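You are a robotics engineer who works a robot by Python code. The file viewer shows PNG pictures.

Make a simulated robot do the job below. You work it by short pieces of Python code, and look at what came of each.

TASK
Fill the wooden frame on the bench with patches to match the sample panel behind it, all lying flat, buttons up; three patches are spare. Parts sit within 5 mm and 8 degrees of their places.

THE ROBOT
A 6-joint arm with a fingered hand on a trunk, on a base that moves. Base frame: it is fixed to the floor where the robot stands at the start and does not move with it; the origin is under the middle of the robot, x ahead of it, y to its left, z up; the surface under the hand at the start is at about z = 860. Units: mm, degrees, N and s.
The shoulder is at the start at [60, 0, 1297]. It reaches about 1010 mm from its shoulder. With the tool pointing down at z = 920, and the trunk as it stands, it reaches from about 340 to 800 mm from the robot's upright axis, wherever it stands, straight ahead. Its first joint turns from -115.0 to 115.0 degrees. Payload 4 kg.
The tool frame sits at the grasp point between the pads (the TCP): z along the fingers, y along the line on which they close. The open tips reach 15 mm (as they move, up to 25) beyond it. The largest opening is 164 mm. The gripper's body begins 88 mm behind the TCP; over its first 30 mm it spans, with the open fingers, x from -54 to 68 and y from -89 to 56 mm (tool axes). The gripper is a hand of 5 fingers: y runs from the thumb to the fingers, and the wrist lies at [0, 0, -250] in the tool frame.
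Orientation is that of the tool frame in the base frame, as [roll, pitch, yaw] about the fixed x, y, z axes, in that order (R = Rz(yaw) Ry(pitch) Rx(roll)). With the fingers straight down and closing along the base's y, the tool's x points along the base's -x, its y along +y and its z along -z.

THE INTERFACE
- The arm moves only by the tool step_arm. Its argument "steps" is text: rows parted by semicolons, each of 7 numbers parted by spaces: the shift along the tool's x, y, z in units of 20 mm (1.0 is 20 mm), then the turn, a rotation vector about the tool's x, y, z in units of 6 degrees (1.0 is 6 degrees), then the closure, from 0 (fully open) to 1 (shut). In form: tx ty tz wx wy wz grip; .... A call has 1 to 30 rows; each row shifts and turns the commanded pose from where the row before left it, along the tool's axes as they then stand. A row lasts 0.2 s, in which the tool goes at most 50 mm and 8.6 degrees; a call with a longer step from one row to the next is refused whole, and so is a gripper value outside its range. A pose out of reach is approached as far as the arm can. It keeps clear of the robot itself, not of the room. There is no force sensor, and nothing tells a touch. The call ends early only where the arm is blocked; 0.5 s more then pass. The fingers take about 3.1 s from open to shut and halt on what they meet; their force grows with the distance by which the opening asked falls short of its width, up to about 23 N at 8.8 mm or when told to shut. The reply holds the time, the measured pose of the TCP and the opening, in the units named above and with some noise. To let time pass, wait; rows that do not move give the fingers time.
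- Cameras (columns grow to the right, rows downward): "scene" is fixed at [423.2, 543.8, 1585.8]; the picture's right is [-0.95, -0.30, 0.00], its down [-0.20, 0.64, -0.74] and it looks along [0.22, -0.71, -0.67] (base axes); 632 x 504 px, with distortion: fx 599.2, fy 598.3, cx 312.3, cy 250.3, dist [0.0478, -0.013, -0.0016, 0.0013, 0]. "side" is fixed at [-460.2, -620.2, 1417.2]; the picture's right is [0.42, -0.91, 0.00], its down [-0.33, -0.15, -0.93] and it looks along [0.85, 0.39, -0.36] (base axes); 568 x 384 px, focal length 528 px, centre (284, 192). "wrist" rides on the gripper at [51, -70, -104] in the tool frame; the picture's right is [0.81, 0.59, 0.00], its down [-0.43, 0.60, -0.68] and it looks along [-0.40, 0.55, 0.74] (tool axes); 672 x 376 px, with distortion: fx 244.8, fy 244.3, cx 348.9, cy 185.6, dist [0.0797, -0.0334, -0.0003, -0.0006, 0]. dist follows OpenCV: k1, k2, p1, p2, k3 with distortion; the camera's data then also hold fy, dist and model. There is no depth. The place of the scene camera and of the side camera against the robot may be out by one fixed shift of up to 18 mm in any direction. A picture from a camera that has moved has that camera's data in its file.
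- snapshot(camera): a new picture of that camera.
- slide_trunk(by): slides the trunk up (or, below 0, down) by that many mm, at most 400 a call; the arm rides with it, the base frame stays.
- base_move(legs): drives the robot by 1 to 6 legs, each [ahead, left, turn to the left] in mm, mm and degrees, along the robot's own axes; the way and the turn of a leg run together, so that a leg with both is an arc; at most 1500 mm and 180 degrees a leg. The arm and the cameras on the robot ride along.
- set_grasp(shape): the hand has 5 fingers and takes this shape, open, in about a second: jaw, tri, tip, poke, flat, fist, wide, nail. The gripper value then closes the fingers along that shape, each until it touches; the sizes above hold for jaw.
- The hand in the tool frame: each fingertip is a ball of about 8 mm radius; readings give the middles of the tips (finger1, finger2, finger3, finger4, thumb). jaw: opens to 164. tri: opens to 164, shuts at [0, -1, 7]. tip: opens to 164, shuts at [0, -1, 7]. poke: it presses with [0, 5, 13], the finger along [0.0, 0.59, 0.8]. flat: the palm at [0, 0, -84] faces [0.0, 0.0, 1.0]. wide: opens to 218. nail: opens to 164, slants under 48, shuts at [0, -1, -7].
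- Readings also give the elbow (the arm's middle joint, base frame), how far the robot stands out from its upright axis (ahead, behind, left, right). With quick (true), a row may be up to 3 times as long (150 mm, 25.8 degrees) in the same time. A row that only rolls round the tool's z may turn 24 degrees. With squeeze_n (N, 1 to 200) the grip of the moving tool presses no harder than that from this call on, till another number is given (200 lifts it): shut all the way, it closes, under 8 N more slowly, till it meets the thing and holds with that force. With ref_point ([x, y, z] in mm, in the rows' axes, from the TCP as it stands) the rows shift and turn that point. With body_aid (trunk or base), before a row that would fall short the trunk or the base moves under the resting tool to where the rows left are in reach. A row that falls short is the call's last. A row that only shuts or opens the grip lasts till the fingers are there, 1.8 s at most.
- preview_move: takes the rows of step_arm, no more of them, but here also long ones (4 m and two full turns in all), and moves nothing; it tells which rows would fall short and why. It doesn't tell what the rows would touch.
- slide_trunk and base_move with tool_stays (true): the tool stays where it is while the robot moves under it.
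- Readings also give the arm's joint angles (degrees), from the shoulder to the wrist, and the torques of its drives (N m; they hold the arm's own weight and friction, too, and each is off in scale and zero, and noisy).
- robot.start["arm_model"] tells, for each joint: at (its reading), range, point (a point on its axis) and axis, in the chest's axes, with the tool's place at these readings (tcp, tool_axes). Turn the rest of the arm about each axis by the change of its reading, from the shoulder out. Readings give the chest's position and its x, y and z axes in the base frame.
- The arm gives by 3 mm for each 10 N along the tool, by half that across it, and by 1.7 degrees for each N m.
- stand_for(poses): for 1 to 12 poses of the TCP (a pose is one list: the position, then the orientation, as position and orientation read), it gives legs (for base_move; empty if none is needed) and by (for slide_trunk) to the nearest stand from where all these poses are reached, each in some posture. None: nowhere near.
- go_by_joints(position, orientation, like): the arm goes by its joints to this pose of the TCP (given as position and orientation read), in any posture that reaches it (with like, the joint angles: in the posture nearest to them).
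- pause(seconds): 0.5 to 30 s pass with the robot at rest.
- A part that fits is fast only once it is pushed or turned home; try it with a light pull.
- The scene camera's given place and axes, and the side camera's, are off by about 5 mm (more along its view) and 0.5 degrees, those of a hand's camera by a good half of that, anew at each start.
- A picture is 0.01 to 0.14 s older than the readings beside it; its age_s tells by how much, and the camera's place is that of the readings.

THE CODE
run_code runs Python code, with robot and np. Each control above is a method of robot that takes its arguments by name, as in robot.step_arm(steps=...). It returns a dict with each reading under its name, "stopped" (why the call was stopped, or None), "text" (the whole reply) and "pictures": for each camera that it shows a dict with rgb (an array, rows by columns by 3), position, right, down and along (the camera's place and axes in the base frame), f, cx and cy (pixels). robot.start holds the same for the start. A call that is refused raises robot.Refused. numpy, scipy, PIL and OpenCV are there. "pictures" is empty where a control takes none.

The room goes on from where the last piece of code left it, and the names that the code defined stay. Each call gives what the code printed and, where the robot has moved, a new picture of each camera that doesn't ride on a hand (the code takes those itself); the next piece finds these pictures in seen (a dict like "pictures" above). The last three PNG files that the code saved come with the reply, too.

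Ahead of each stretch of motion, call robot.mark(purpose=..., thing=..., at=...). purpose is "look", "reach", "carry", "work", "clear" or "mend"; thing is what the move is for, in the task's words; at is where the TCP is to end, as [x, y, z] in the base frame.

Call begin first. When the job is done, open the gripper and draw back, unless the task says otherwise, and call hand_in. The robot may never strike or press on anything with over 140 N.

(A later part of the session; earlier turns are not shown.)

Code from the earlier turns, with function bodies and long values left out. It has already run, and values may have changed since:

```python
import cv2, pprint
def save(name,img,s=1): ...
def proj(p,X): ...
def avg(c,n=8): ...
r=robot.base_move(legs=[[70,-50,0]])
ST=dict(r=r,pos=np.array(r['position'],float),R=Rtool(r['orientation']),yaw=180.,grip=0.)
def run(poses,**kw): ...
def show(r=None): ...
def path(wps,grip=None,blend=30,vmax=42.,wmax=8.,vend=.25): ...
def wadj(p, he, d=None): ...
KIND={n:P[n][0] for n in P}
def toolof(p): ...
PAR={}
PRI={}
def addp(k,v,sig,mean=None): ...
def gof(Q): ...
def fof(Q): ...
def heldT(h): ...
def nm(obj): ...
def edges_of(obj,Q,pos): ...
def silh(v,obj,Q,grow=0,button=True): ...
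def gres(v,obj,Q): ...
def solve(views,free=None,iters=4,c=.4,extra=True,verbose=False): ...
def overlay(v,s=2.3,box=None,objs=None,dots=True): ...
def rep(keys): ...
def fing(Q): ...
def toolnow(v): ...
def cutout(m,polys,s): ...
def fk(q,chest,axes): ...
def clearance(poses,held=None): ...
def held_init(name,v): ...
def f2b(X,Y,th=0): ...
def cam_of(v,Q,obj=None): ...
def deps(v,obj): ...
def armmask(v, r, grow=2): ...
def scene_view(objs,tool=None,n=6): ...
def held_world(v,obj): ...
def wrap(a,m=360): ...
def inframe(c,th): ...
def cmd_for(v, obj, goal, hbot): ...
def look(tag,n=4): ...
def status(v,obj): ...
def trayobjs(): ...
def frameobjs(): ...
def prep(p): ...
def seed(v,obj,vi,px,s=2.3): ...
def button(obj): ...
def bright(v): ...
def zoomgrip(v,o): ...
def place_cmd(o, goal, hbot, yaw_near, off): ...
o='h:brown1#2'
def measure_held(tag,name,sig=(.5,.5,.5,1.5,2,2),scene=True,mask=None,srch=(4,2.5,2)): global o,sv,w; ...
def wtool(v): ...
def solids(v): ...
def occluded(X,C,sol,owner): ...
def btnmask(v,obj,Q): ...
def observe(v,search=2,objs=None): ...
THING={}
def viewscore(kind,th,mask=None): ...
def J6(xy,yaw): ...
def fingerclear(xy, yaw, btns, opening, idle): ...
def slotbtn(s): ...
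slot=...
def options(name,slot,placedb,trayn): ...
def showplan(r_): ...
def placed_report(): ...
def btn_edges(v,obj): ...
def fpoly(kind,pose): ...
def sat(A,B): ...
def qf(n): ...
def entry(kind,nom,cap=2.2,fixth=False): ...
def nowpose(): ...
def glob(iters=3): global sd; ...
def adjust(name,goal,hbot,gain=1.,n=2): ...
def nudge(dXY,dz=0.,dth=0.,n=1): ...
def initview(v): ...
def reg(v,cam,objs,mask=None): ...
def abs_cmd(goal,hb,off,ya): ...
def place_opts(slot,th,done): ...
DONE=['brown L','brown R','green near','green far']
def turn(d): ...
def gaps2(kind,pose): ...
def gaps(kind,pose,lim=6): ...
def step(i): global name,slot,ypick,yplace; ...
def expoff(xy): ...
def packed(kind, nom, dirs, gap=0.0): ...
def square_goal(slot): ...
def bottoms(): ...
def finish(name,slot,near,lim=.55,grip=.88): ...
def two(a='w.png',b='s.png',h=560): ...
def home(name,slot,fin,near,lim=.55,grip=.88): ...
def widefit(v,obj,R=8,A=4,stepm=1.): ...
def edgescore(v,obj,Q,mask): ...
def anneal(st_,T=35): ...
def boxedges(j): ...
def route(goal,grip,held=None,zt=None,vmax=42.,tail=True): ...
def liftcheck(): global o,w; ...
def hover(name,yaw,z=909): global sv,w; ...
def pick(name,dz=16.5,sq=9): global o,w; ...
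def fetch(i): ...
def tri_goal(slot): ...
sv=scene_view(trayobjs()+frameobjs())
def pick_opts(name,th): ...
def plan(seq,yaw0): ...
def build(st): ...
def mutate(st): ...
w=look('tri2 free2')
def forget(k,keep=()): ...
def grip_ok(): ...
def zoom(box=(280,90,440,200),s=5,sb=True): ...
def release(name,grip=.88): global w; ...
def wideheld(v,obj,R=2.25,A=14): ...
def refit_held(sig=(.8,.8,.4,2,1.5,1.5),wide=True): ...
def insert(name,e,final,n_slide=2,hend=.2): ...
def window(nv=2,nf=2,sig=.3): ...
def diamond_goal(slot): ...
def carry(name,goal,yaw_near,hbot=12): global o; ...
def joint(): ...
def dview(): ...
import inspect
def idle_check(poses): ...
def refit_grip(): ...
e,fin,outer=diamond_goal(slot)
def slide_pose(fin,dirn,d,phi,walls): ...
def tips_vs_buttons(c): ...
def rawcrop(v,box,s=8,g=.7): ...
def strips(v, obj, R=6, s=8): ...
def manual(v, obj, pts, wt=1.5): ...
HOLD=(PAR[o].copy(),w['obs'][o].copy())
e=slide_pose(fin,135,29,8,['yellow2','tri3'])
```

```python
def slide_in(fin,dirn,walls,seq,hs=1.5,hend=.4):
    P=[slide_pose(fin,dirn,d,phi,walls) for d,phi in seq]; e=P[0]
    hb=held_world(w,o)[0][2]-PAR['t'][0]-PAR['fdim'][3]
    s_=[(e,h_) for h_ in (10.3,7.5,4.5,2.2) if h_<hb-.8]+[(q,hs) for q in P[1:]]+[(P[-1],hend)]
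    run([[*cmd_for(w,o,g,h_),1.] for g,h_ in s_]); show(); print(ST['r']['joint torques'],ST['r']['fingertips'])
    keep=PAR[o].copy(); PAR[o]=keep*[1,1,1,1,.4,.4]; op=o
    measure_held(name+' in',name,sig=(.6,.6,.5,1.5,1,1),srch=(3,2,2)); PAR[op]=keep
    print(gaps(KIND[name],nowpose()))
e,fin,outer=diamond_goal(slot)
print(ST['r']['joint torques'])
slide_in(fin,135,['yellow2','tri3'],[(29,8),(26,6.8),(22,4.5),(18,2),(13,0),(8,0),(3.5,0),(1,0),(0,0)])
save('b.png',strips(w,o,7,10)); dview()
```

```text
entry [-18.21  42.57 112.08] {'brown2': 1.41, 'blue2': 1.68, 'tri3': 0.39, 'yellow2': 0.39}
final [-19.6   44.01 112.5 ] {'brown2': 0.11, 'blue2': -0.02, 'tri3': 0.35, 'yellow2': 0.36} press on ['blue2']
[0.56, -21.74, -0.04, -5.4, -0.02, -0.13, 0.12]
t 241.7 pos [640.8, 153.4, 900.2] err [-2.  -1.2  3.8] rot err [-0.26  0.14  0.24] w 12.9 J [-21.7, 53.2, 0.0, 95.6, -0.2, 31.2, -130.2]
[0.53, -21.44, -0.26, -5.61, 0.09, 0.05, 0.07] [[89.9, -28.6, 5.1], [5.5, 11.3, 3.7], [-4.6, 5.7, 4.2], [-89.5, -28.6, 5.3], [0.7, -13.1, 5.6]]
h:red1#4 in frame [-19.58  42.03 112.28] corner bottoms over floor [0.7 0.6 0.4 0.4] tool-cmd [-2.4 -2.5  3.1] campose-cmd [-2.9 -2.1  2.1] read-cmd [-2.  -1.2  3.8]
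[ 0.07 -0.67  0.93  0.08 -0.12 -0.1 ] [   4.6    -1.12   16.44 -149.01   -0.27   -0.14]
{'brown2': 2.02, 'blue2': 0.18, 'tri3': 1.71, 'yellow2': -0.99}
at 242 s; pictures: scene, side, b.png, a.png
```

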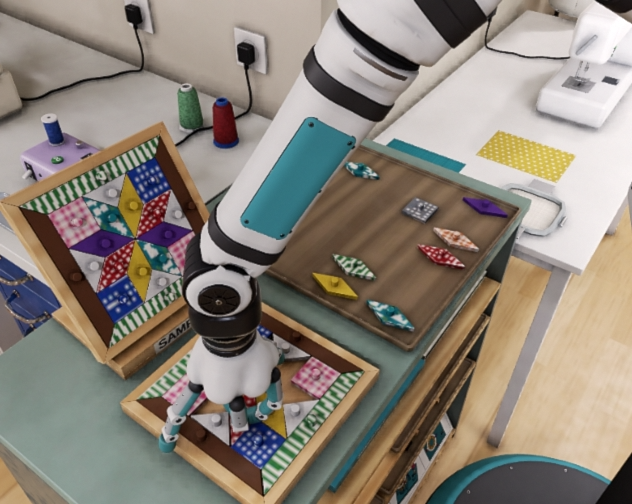

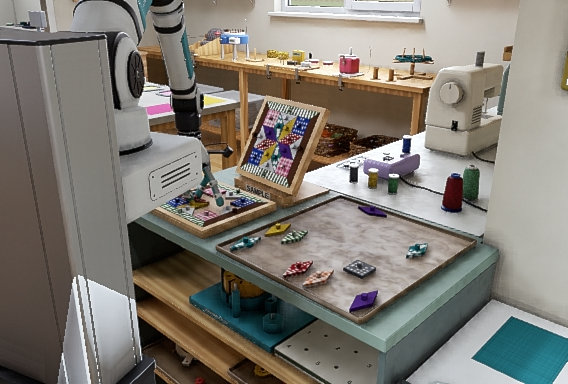

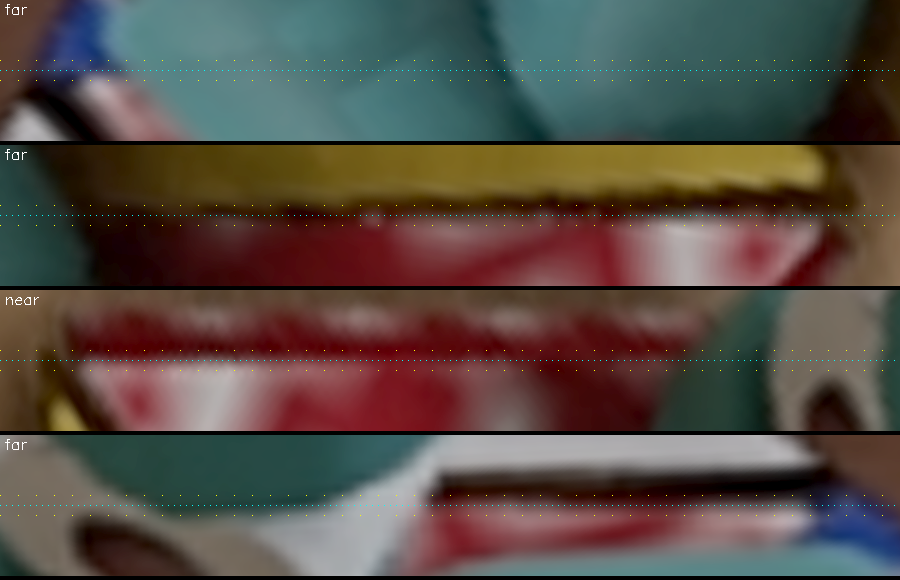

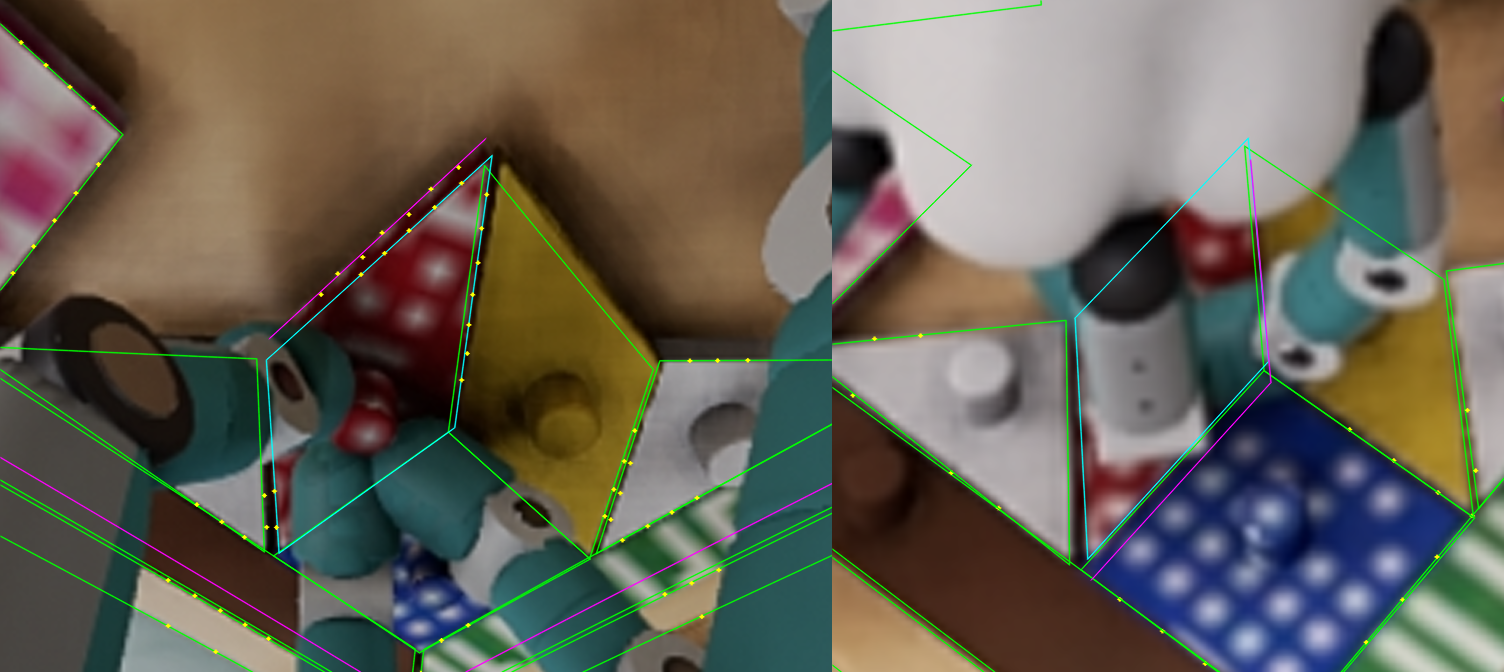

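```python
def refind(n,R=3,A=4):
    k='q:'+n; old=qf(n).copy(); forget(k); bf=widefit(w,k,R,A,.5); print([np.round(b,1) for b in bf[:3]]); PAR[k]=PAR[k]+bf[0][1:]; PRI[k]=(PAR[k].copy(),np.array([1.5,1.5,1.5]))
    for s_ in (2,2):
        for v in (w,sv): observe(v,s_)
        solve([w,sv],free=[w['key'],k],extra=False)
    print(n,np.round(old,2),'->',np.round(qf(n),2))
refind('yellow2'); 
save('b.png',strips(w,'q:yellow2',7,10)); save('c.png',strips(w,'q:tri4',7,10)); dview()
```

```text
[array([ 8.4, -1.5, -1.5,  0. ]), array([ 8.2, -1. , -1. , -2. ]), array([ 8.2, -1. , -2. ,  0. ])]
yellow2 [-44.69  19.3  -22.92] -> [-45.61  17.39 -22.92]
at 242 s; pictures: b.png, c.png, a.png
```

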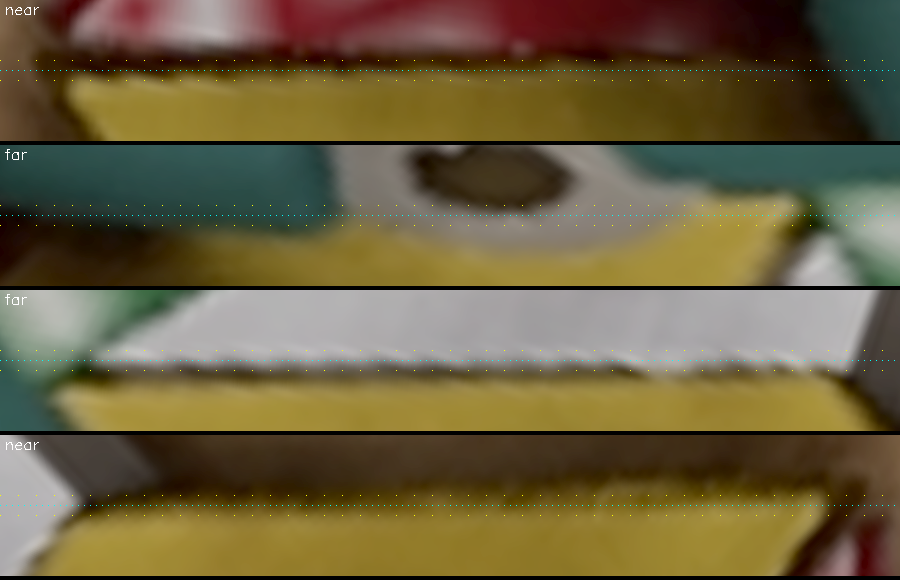

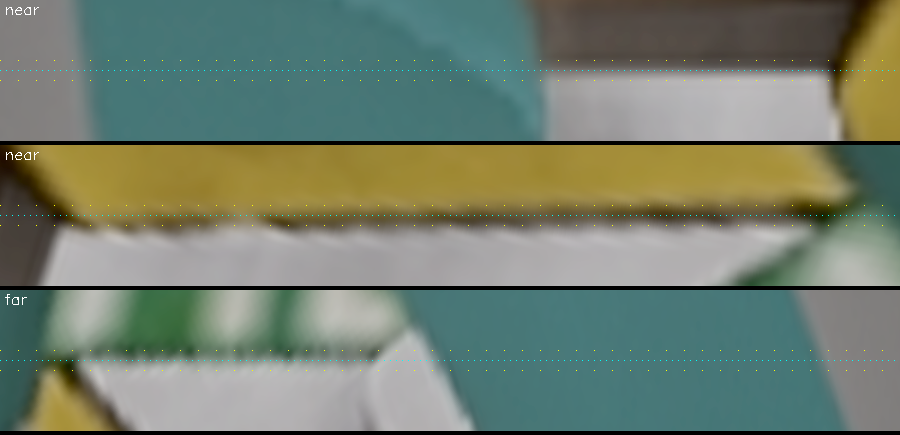

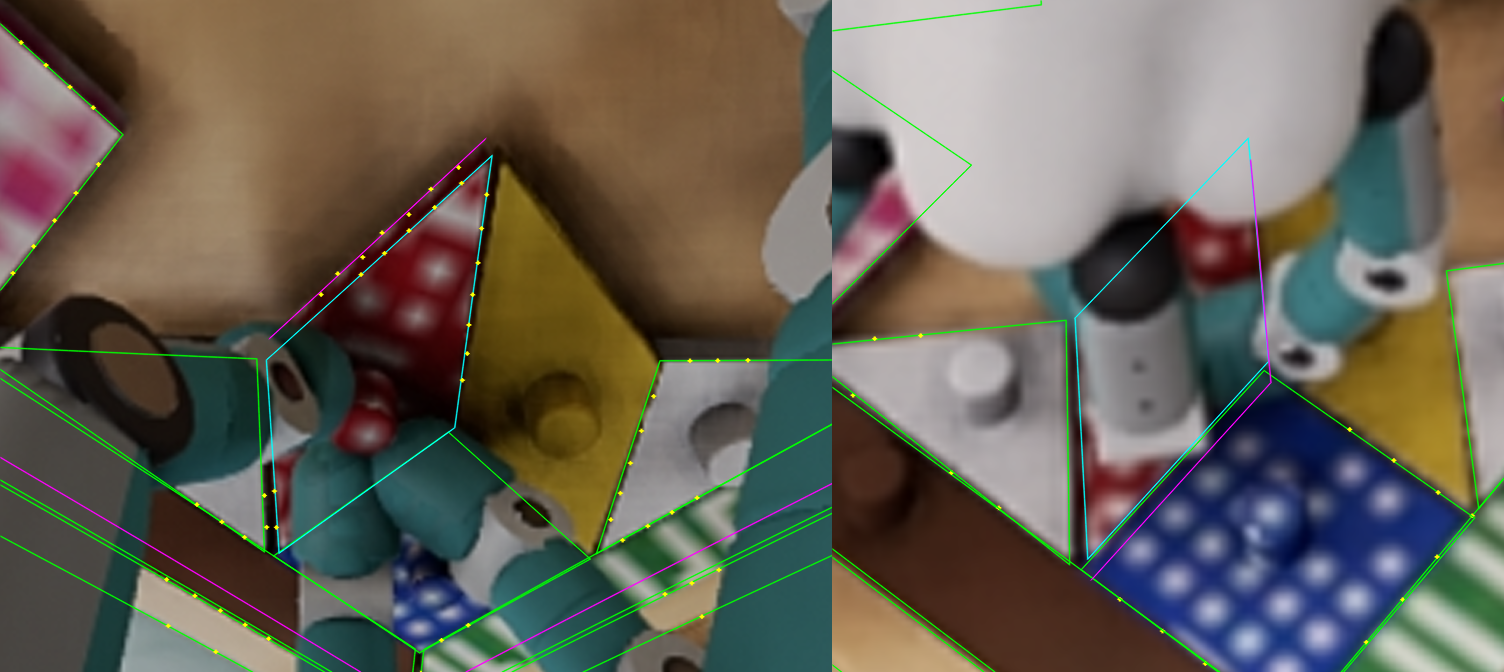

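```python
k='q:yellow2'
for v in (w,sv):
    if k not in v['objs']: v['objs'].append(k)
manual(w,k,[(0,80,-.8),(0,400,-.1),(0,650,.4),(1,750,2.4),(2,100,-2.2),(2,450,-1.8),(2,800,-1.3),(3,150,-.5),(3,450,.4),(3,780,1.5)])
PRI[k]=(PAR[k].copy(),np.array([2,2,3.])); solve([w],free=[k],extra=False); print(np.round(qf('yellow2'),2),np.round(gres(w,k,PAR),2))
print(gaps('D',qf('yellow2'),5)); print(gaps('D',nowpose(),5))
print(np.round(fpoly('D',qf('yellow2')),1),np.round(fpoly('S',qf('pink2')),1),np.round(fpoly('T',qf('tri4')),1),np.round(fpoly('D',nowpose()),1),np.round(fpoly('T',qf('tri3')),1))
dview()
```

```text
[-45.03  17.69 -24.4 ] [-0.14  0.26  0.45 -0.72 -0.06  0.18  0.46 -0.19 -0.09  0.1 ]
{'green1': -0.25, 'blue2': 0.52, 'tri4': -0.9, 'yellow2': -34.81}
{'brown2': 2.0, 'blue2': 0.19, 'tri3': 1.7, 'yellow2': 0.22}
[[ -3.6  -1.1]
 [-37.2  34.8]
 [-86.4  36.5]
 [-52.8   0.5]] [[-36.  -36.3]
 [-85.5 -36.5]
 [-85.3 -86. ]
 [-35.8 -85.7]] [[-86.2 -34.8]
 [-51.2   0.2]
 [-86.3  35.1]] [[-36.8  84.1]
 [-37.   34.9]
 [ -2.3  -0. ]
 [ -2.1  49.2]] [[-34.7  86.6]
 [ -0.9  50.4]
 [ 35.3  84.1]]
at 242 s; pictures: a.png
```

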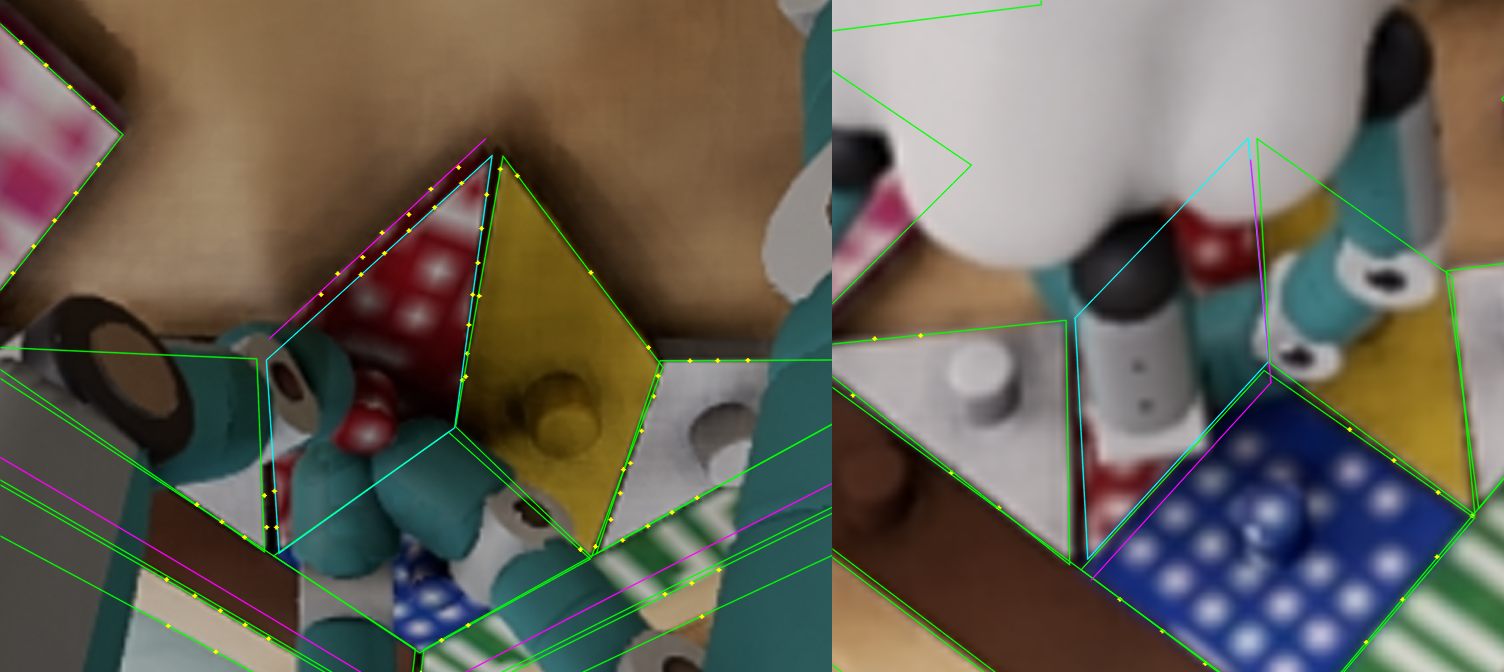

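```python
PRI[k]=(PAR[k].copy(),np.array([.4,.4,.5]))
robot.mark(purpose='carry',thing=THING[name],at=[*f2b(*fin)[:2],899])
nudge((-.1,2.3),0,0); measure_held(name+' home',name,sig=(.4,.4,.3,.7,.7,.7),srch=(2.5,2)); print(gaps(KIND[name],nowpose()),np.round(bottoms(),1))
save('b.png',strips(w,o,7,10)); dview()
```

```text
[-0.11, -21.9, -0.39, -5.32, -0.04, 0.0, 0.16]
h:red1#5 in frame [-19.69  44.03 112.38] corner bottoms over floor [0.4 0.3 0.1 0.2] tool-cmd [-2.5 -2.7  2.8] campose-cmd [-3.3 -1.6  3.3] read-cmd [-2.3 -1.5  3.4]
[ 0.39 -1.24 -0.46  0.04 -0.13 -0.1 ] [   4.64   -1.14   16.45 -148.88   -0.3    -0.15]
{'brown2': 0.05, 'blue2': -0.02, 'tri3': 0.42, 'yellow2': 1.53} [0.4 0.3 0.1 0.2]
at 242 s; pictures: scene, side, b.png, a.png
```

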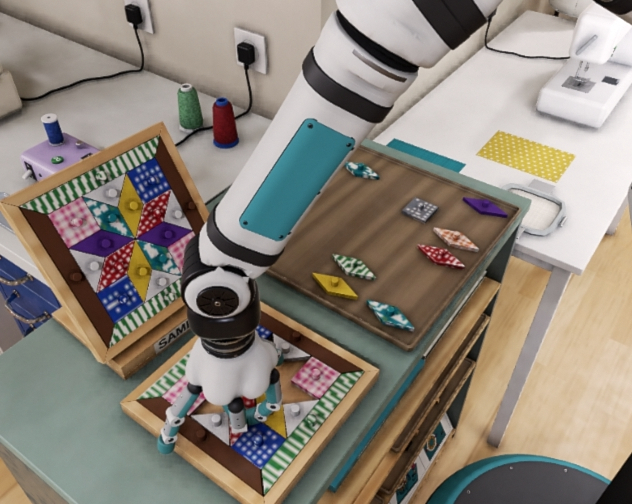

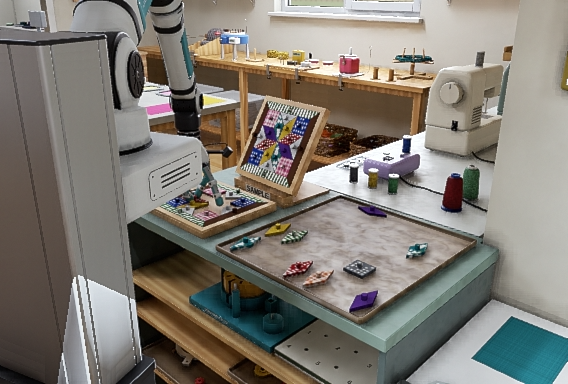

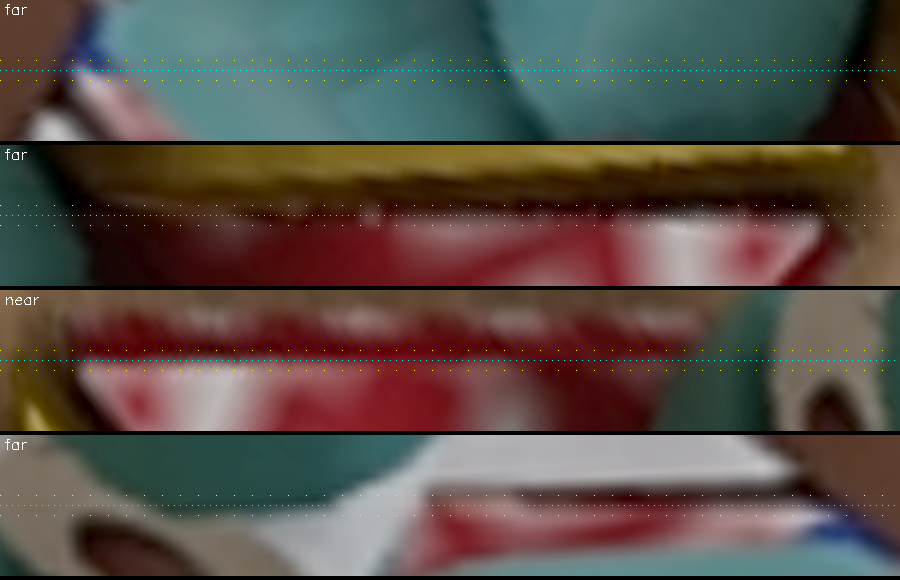

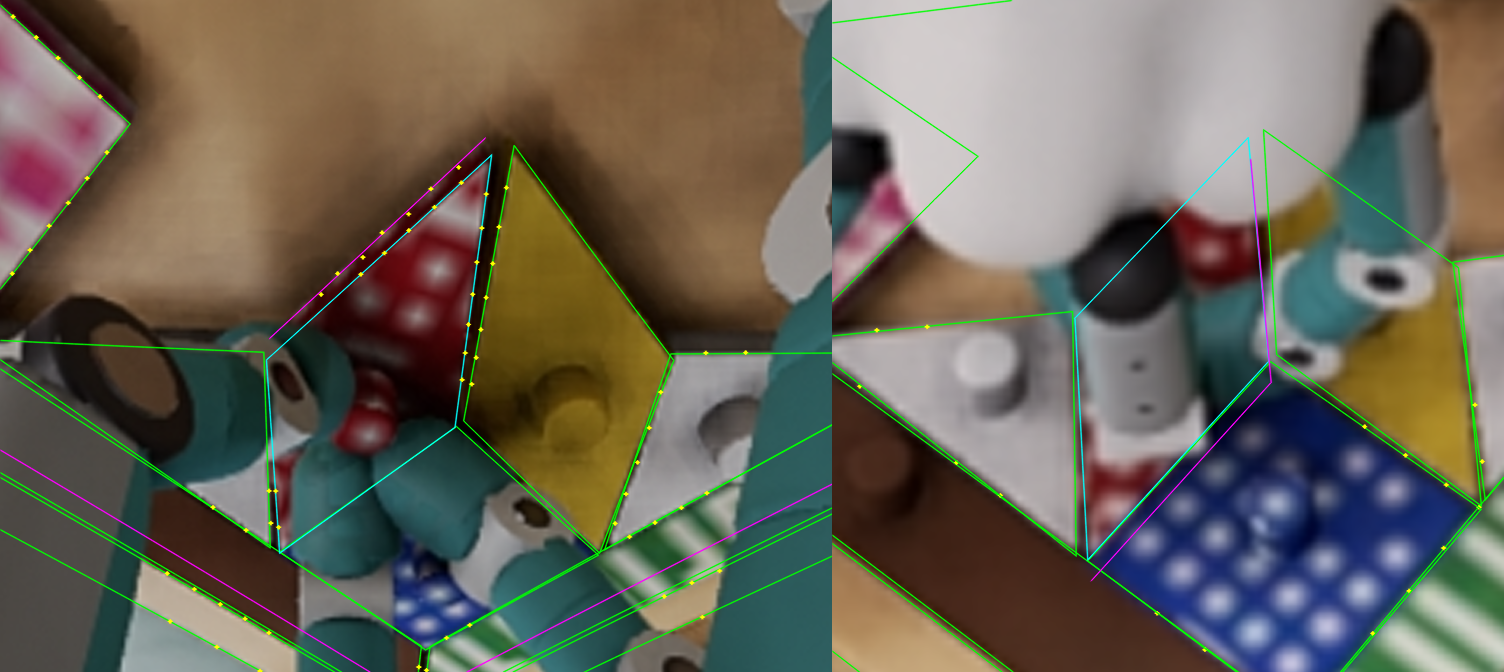

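```python
release(name); DONE.append(slot); window(); print(gaps('D',qf(name)))
print(fetch(5))
```

```text
open 19.5 [16.5 17.6 18.3] [-0.01, -21.11, -0.26, -5.89, 0.03, 0.0, 0.13]
red1 lies at [-19.35  43.95 112.44]
{'brown2': 0.15, 'blue2': 0.27, 'tri3': 0.22, 'yellow2': 1.7, 'red1': -34.81}
purple1 purple 67 125.5 193.2
route rows 19 clear 80.6 pull (0, 0.5)
t 248.8 pos [376.4, -402.5, 907.7] err [-3.5  0.2  1.1] rot err [ 0.06 -0.08  0.1 ] w 30.6 J [55.1, 42.3, 0.0, 119.6, 0.2, 17.8, -91.0]
wide [8.2 0.  0.  0. ] [ 7.9 -1.   0.   0. ]
patch moved by fit [-0.06 -0.15 -0.18] n 26 tool-cmd [-4.5 -0.1  2.1]
last placed red1 [-19.37  43.98 112.43]
width 16.9
t 252.8 pos [379.0, -401.5, 888.2] err [-4.1 -0.8  1.1] rot err [-0.06  0.08  0.3 ] w 16.0 J [54.6, 45.4, 0.0, 118.4, 0.2, 16.0, -90.4]
[-0.01, -17.89, -0.25, -3.16, 0.07, -0.01, 0.05] [[96.3, -32.1, 1.2], [10.0, 11.8, 5.1], [-3.7, 7.2, 4.4], [-97.2, -32.0, 1.1], [-0.5, -15.8, 5.0]]
tool-cmd [-4.2 -0.2  1.9] held [   0.38   -0.37   16.38 -145.34    0.      0.  ]
held fit [   0.61    0.11   16.44 -144.76    0.02    0.03]
check the grip [0.61075695 0.10998681] [14.9938085   8.297645   15.94871346]
False
at 253 s; pictures: scene, side, g.png
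```

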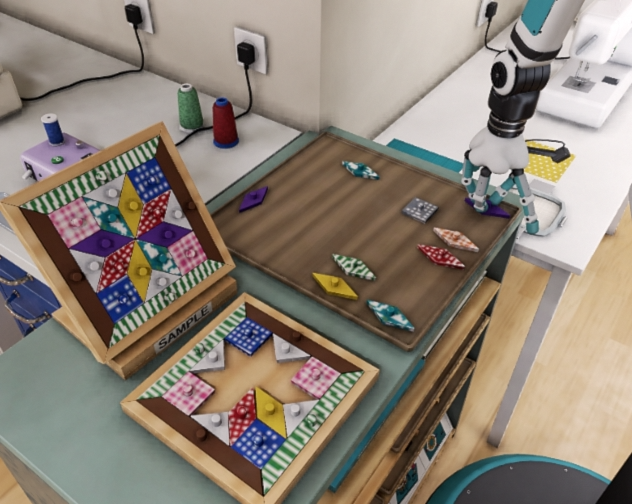

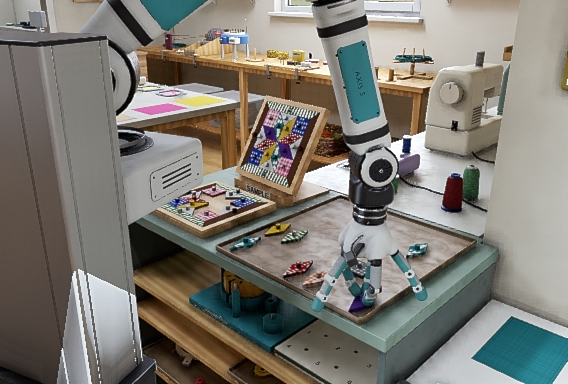

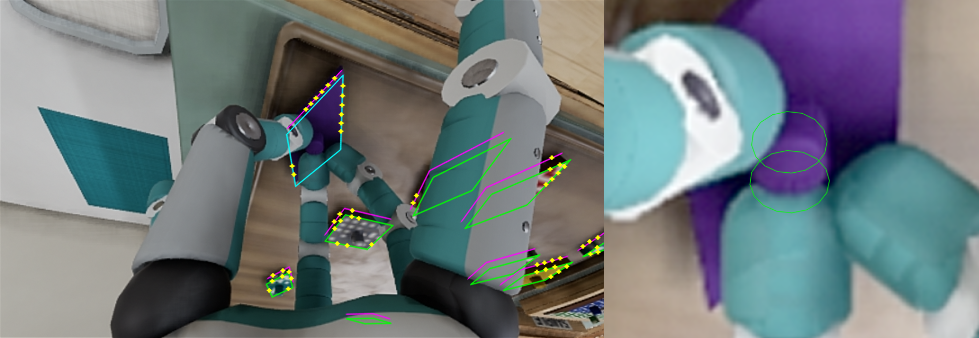

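```python
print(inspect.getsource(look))
r=robot.snapshot(camera='wrist'); print(r['fingertips'],r['width'],r['joint torques'])
v={'rgb':r['pictures']['wrist']['rgb']}
save('a.png',np.hstack([rawcrop(w,(290,100,420,230),6),rawcrop(v,(290,100,420,230),6)]))
```

```text
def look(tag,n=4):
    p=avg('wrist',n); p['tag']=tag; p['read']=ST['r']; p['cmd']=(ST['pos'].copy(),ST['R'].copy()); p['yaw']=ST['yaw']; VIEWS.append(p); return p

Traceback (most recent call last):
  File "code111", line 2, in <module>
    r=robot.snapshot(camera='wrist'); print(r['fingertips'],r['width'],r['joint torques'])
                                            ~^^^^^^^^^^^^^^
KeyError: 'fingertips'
at 253 s; pictures: none, as the robot has not moved
```

```python
print(r.keys(), r['text'][:600])
v={'rgb':r['pictures']['wrist']['rgb']}
save('a.png',np.hstack([rawcrop(w,(290,100,420,230),6),rawcrop(v,(290,100,420,230),6)]))
```

```text
dict_keys(['stopped', 'text', 'taken', 'pictures']) taken
at 253 s; pictures: a.png
```

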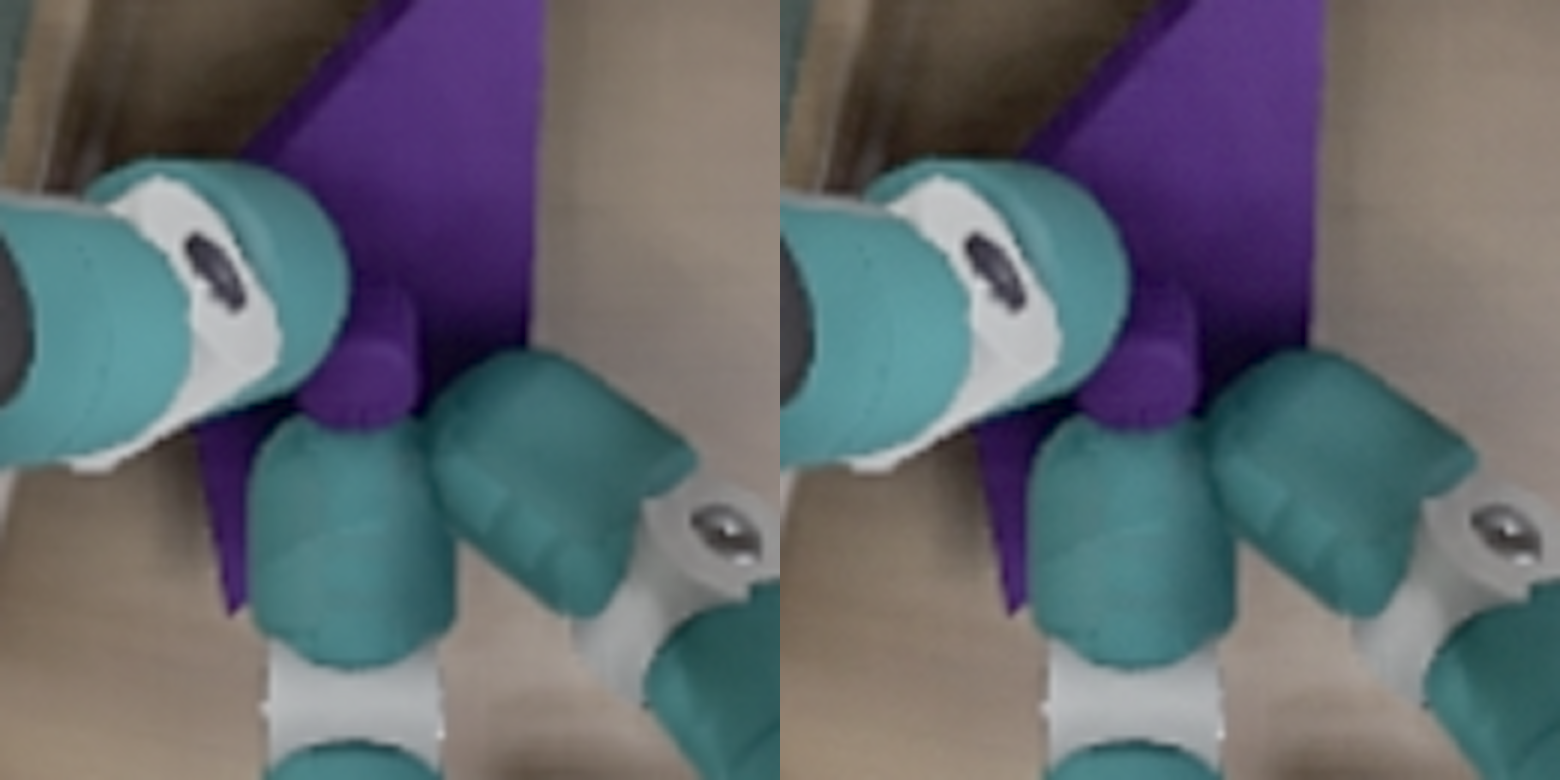

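```python
q=[*ST['pos'],ST['yaw'],1.]
run([q]*3); print(ST['r']['width'],ST['r']['fingertips'],ST['r']['joint torques']); show()
v=avg('wrist',3)
save('a.png',np.hstack([rawcrop(w,(290,100,420,230),6),rawcrop(v,(290,100,420,230),6)]))
```

```text
16.0 [[96.3, -32.1, 1.2], [10.0, 11.8, 5.1], [-3.7, 7.2, 4.4], [-96.9, -30.4, 0.8], [-0.5, -15.8, 5.0]] [0.01, -18.19, 0.08, -3.0, -0.01, -0.01, 0.08]
t 253.5 pos [379.1, -401.5, 888.2] err [-4.  -0.8  1.1] rot err [-0.06  0.08  0.3 ] w 16.0 J [54.6, 45.4, 0.0, 118.4, 0.2, 16.0, -90.4]
at 254 s; pictures: scene, side, a.png
```

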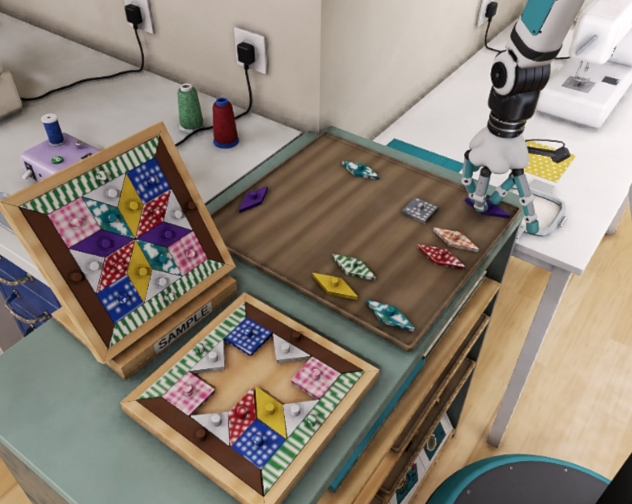

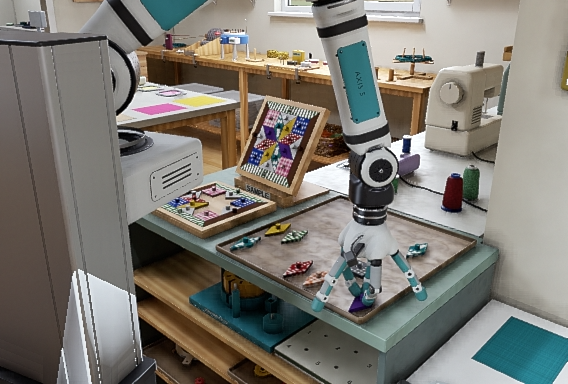

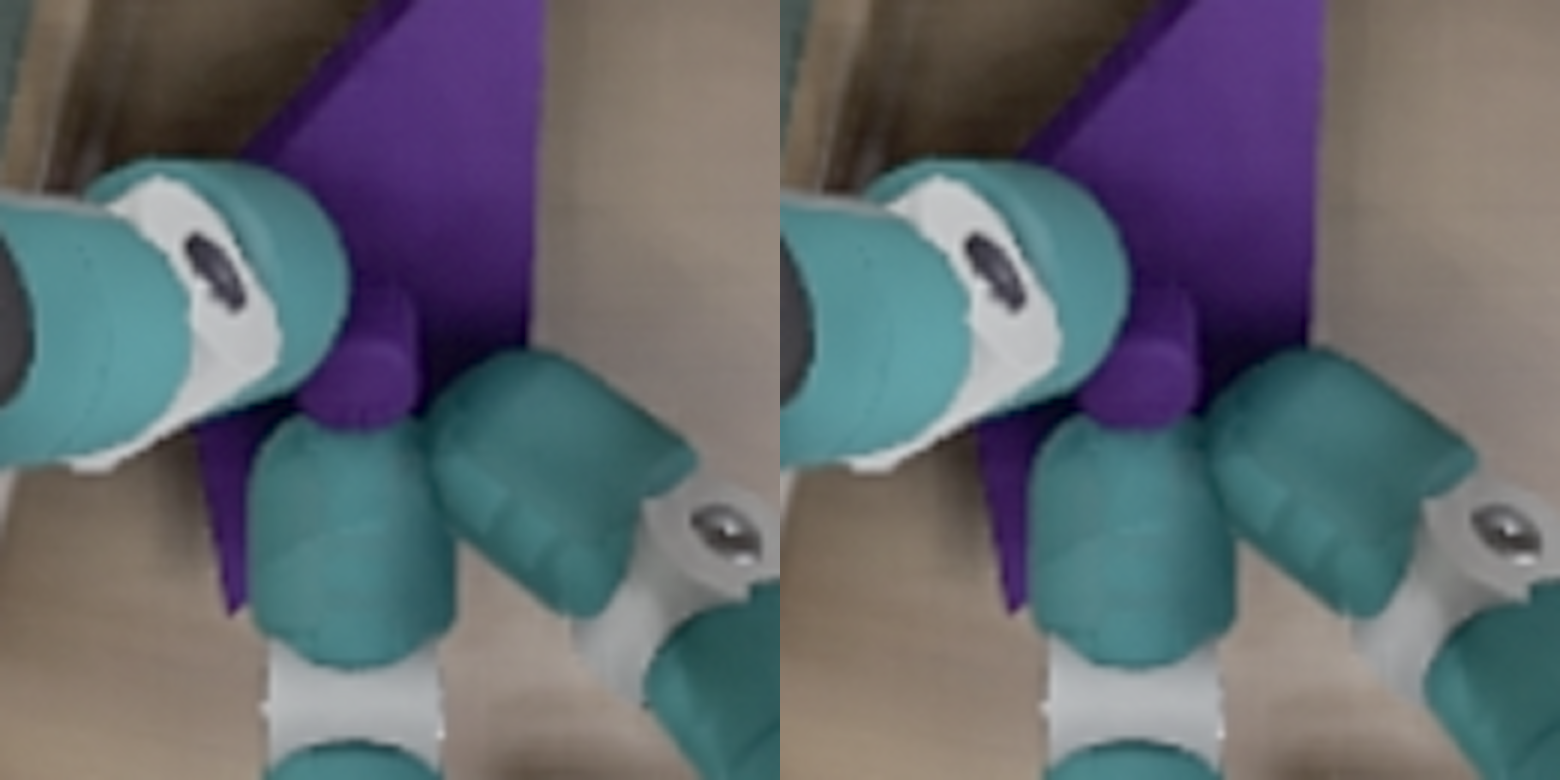

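```python
liftcheck()
refit_grip(); save('a.png',overlay(w,5,(260,40,460,240))); save('b.png',strips(w,o,7,10))
```

```text
16.0 [[98.4, -31.6, 1.8], [10.0, 11.8, 5.1], [-3.7, 7.2, 4.4], [-96.9, -30.4, 0.8], [-0.5, -15.8, 5.0]]
[   0.75    0.15   16.54 -143.4     0.34    0.49] 14
held refit [   2.33   -2.46   16.61 -143.4     0.36    0.5 ]
at 255 s; pictures: scene, side, g.png, a.png, b.png
```

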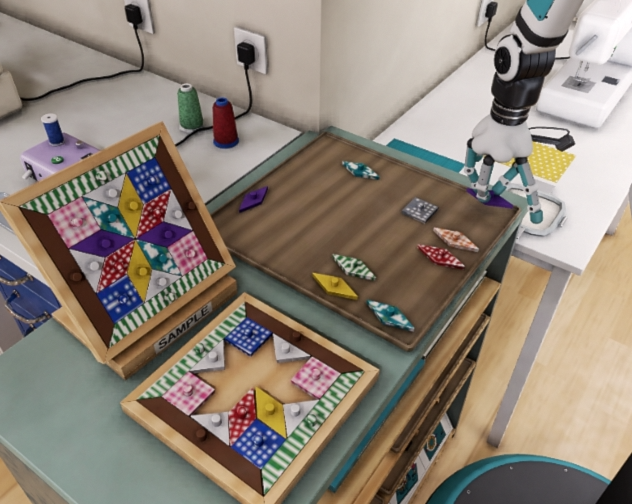

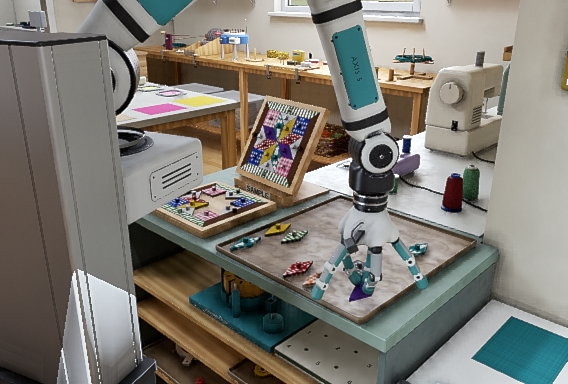

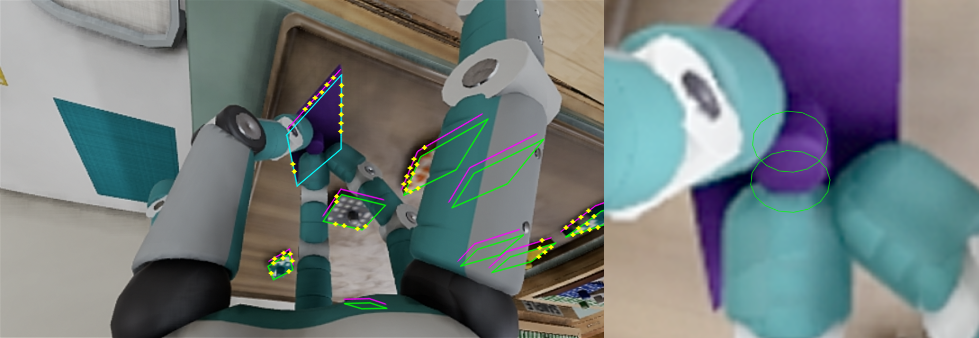

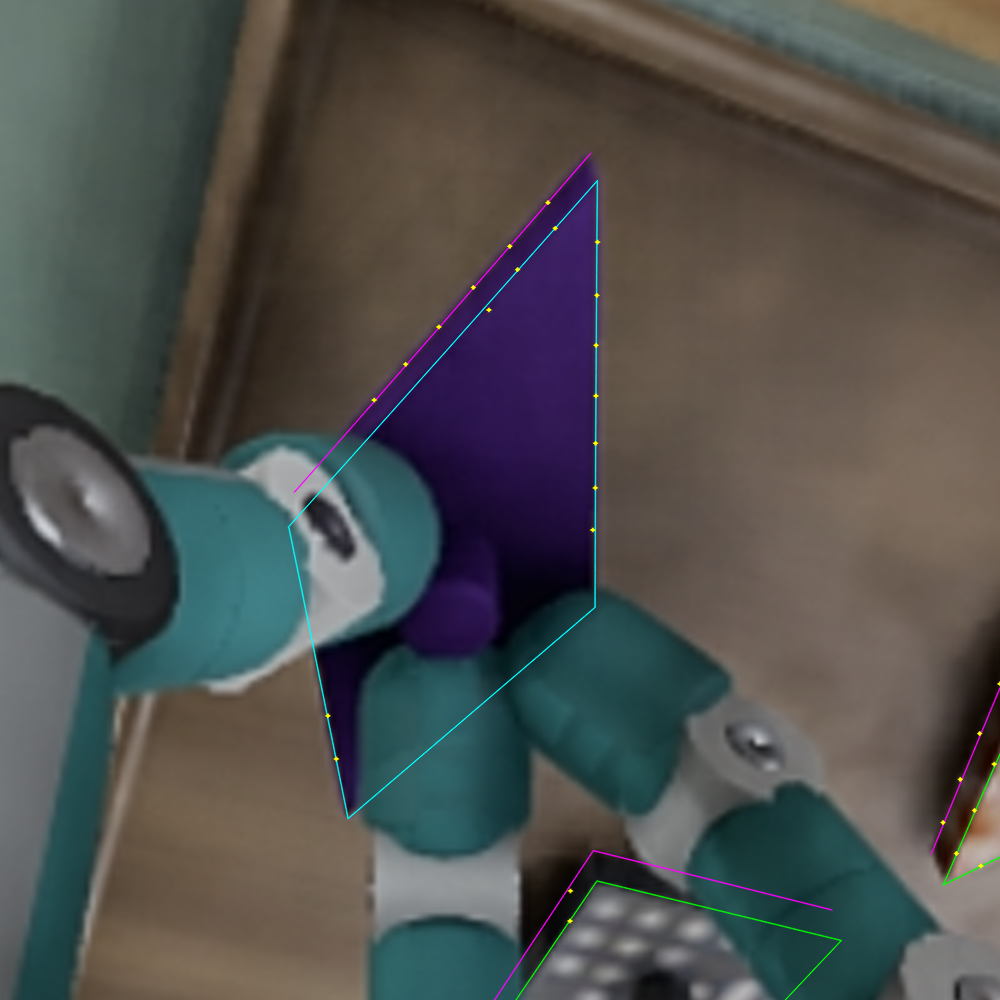

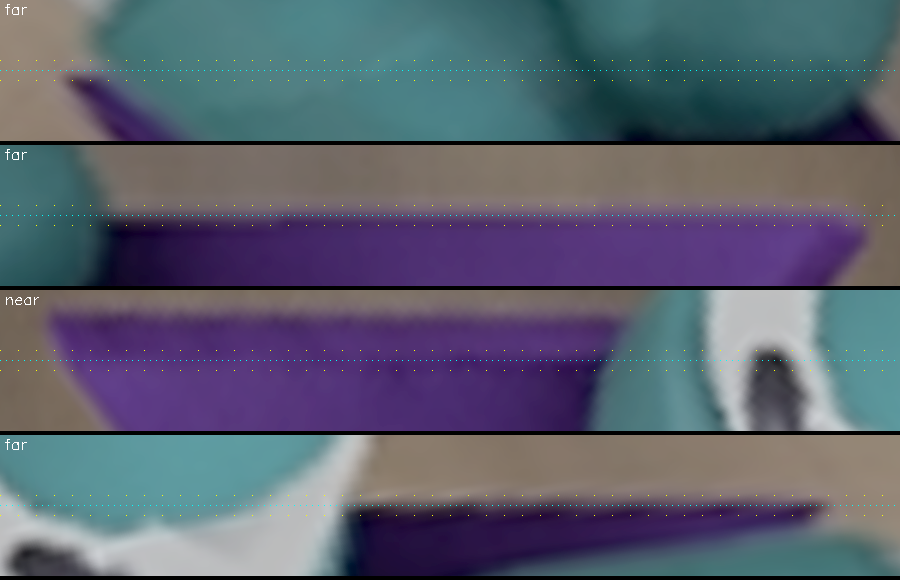

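```python
e,fin,outer=diamond_goal(slot)
for q in (e,fin): print(tips_vs_buttons(place_cmd(o,q,.5,yplace,expoff(f2b(*q))+[0,0,.7])))
carry(name,e,yplace,11.5); save('b.png',strips(w,o,7,10)); dview()
```

```text
entry [17.36 38.26 67.77] {'pink1': 1.85, 'tri3': 2.27, 'yellow2': 3.85, 'red1': 1.89}
final [17.22 41.52 67.5 ] {'brown2': 2.55, 'pink1': 1.78, 'tri3': -0.02, 'yellow2': 3.51, 'red1': 1.78} press on ['tri3']
[(13.6, 'pink2', 897.9), (42.1, 'pink1', 898.9)]
[(16.7, 'pink2', 897.9), (42.4, 'pink1', 898.9)]
route rows 21 clear 22.1 pull (0, 0.5)
t 260.6 pos [673.5, 134.9, 909.8] err [-3.3 -0.5  1.4] rot err [-0.08 -0.12 -0.29] w 15.0 J [-18.7, 54.2, 0.0, 91.0, -0.1, 34.6, -82.9]
[[96.9, -30.7, 1.4], [8.4, 11.0, 5.6], [-3.6, 5.6, 5.0], [-96.5, -32.1, 0.0], [-0.1, -15.3, 5.0]]
h:purple1#3 in frame [15.7  35.94 68.94] corner bottoms over floor [11.8 11.5 11.3 11.6] tool-cmd [-4.3 -1.9  2.5] campose-cmd [-3.4 -1.3  2.9] read-cmd [-3.3 -0.5  1.4]
[-0.97 -0.78 -0.61  0.1   0.   -0.02] [   2.73   -2.84   16.69 -142.15   -0.1    -0.25]
wide [(np.float64(7.54), [0.0, 0.0, 0.0]), (np.float64(7.52), [0.0, -0.8, -1.0])]
h:purple1#3 in frame [15.58 35.95 69.15] corner bottoms over floor [12.  11.4 11.1 11.7] tool-cmd [-4.3 -1.9  2.5] campose-cmd [-3.4 -1.3  2.9] read-cmd [-3.3 -0.5  1.4]
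[   2.83   -2.77   16.73 -141.95   -0.13   -0.55] 20 {'pink1': 3.63, 'tri3': 1.76, 'yellow2': 2.93, 'red1': -0.05}
h:purple1#3 in frame [15.59 36.01 69.15] corner bottoms over floor [12.  11.4 11.2 11.7] tool-cmd [-4.3 -1.9  2.5] campose-cmd [-3.4 -1.3  2.9] read-cmd [-3.3 -0.5  1.4]
{'pink1': 3.62, 'tri3': 1.73, 'yellow2': 3.06, 'red1': -0.0}
at 261 s; pictures: scene, side, b.png, a.png
```

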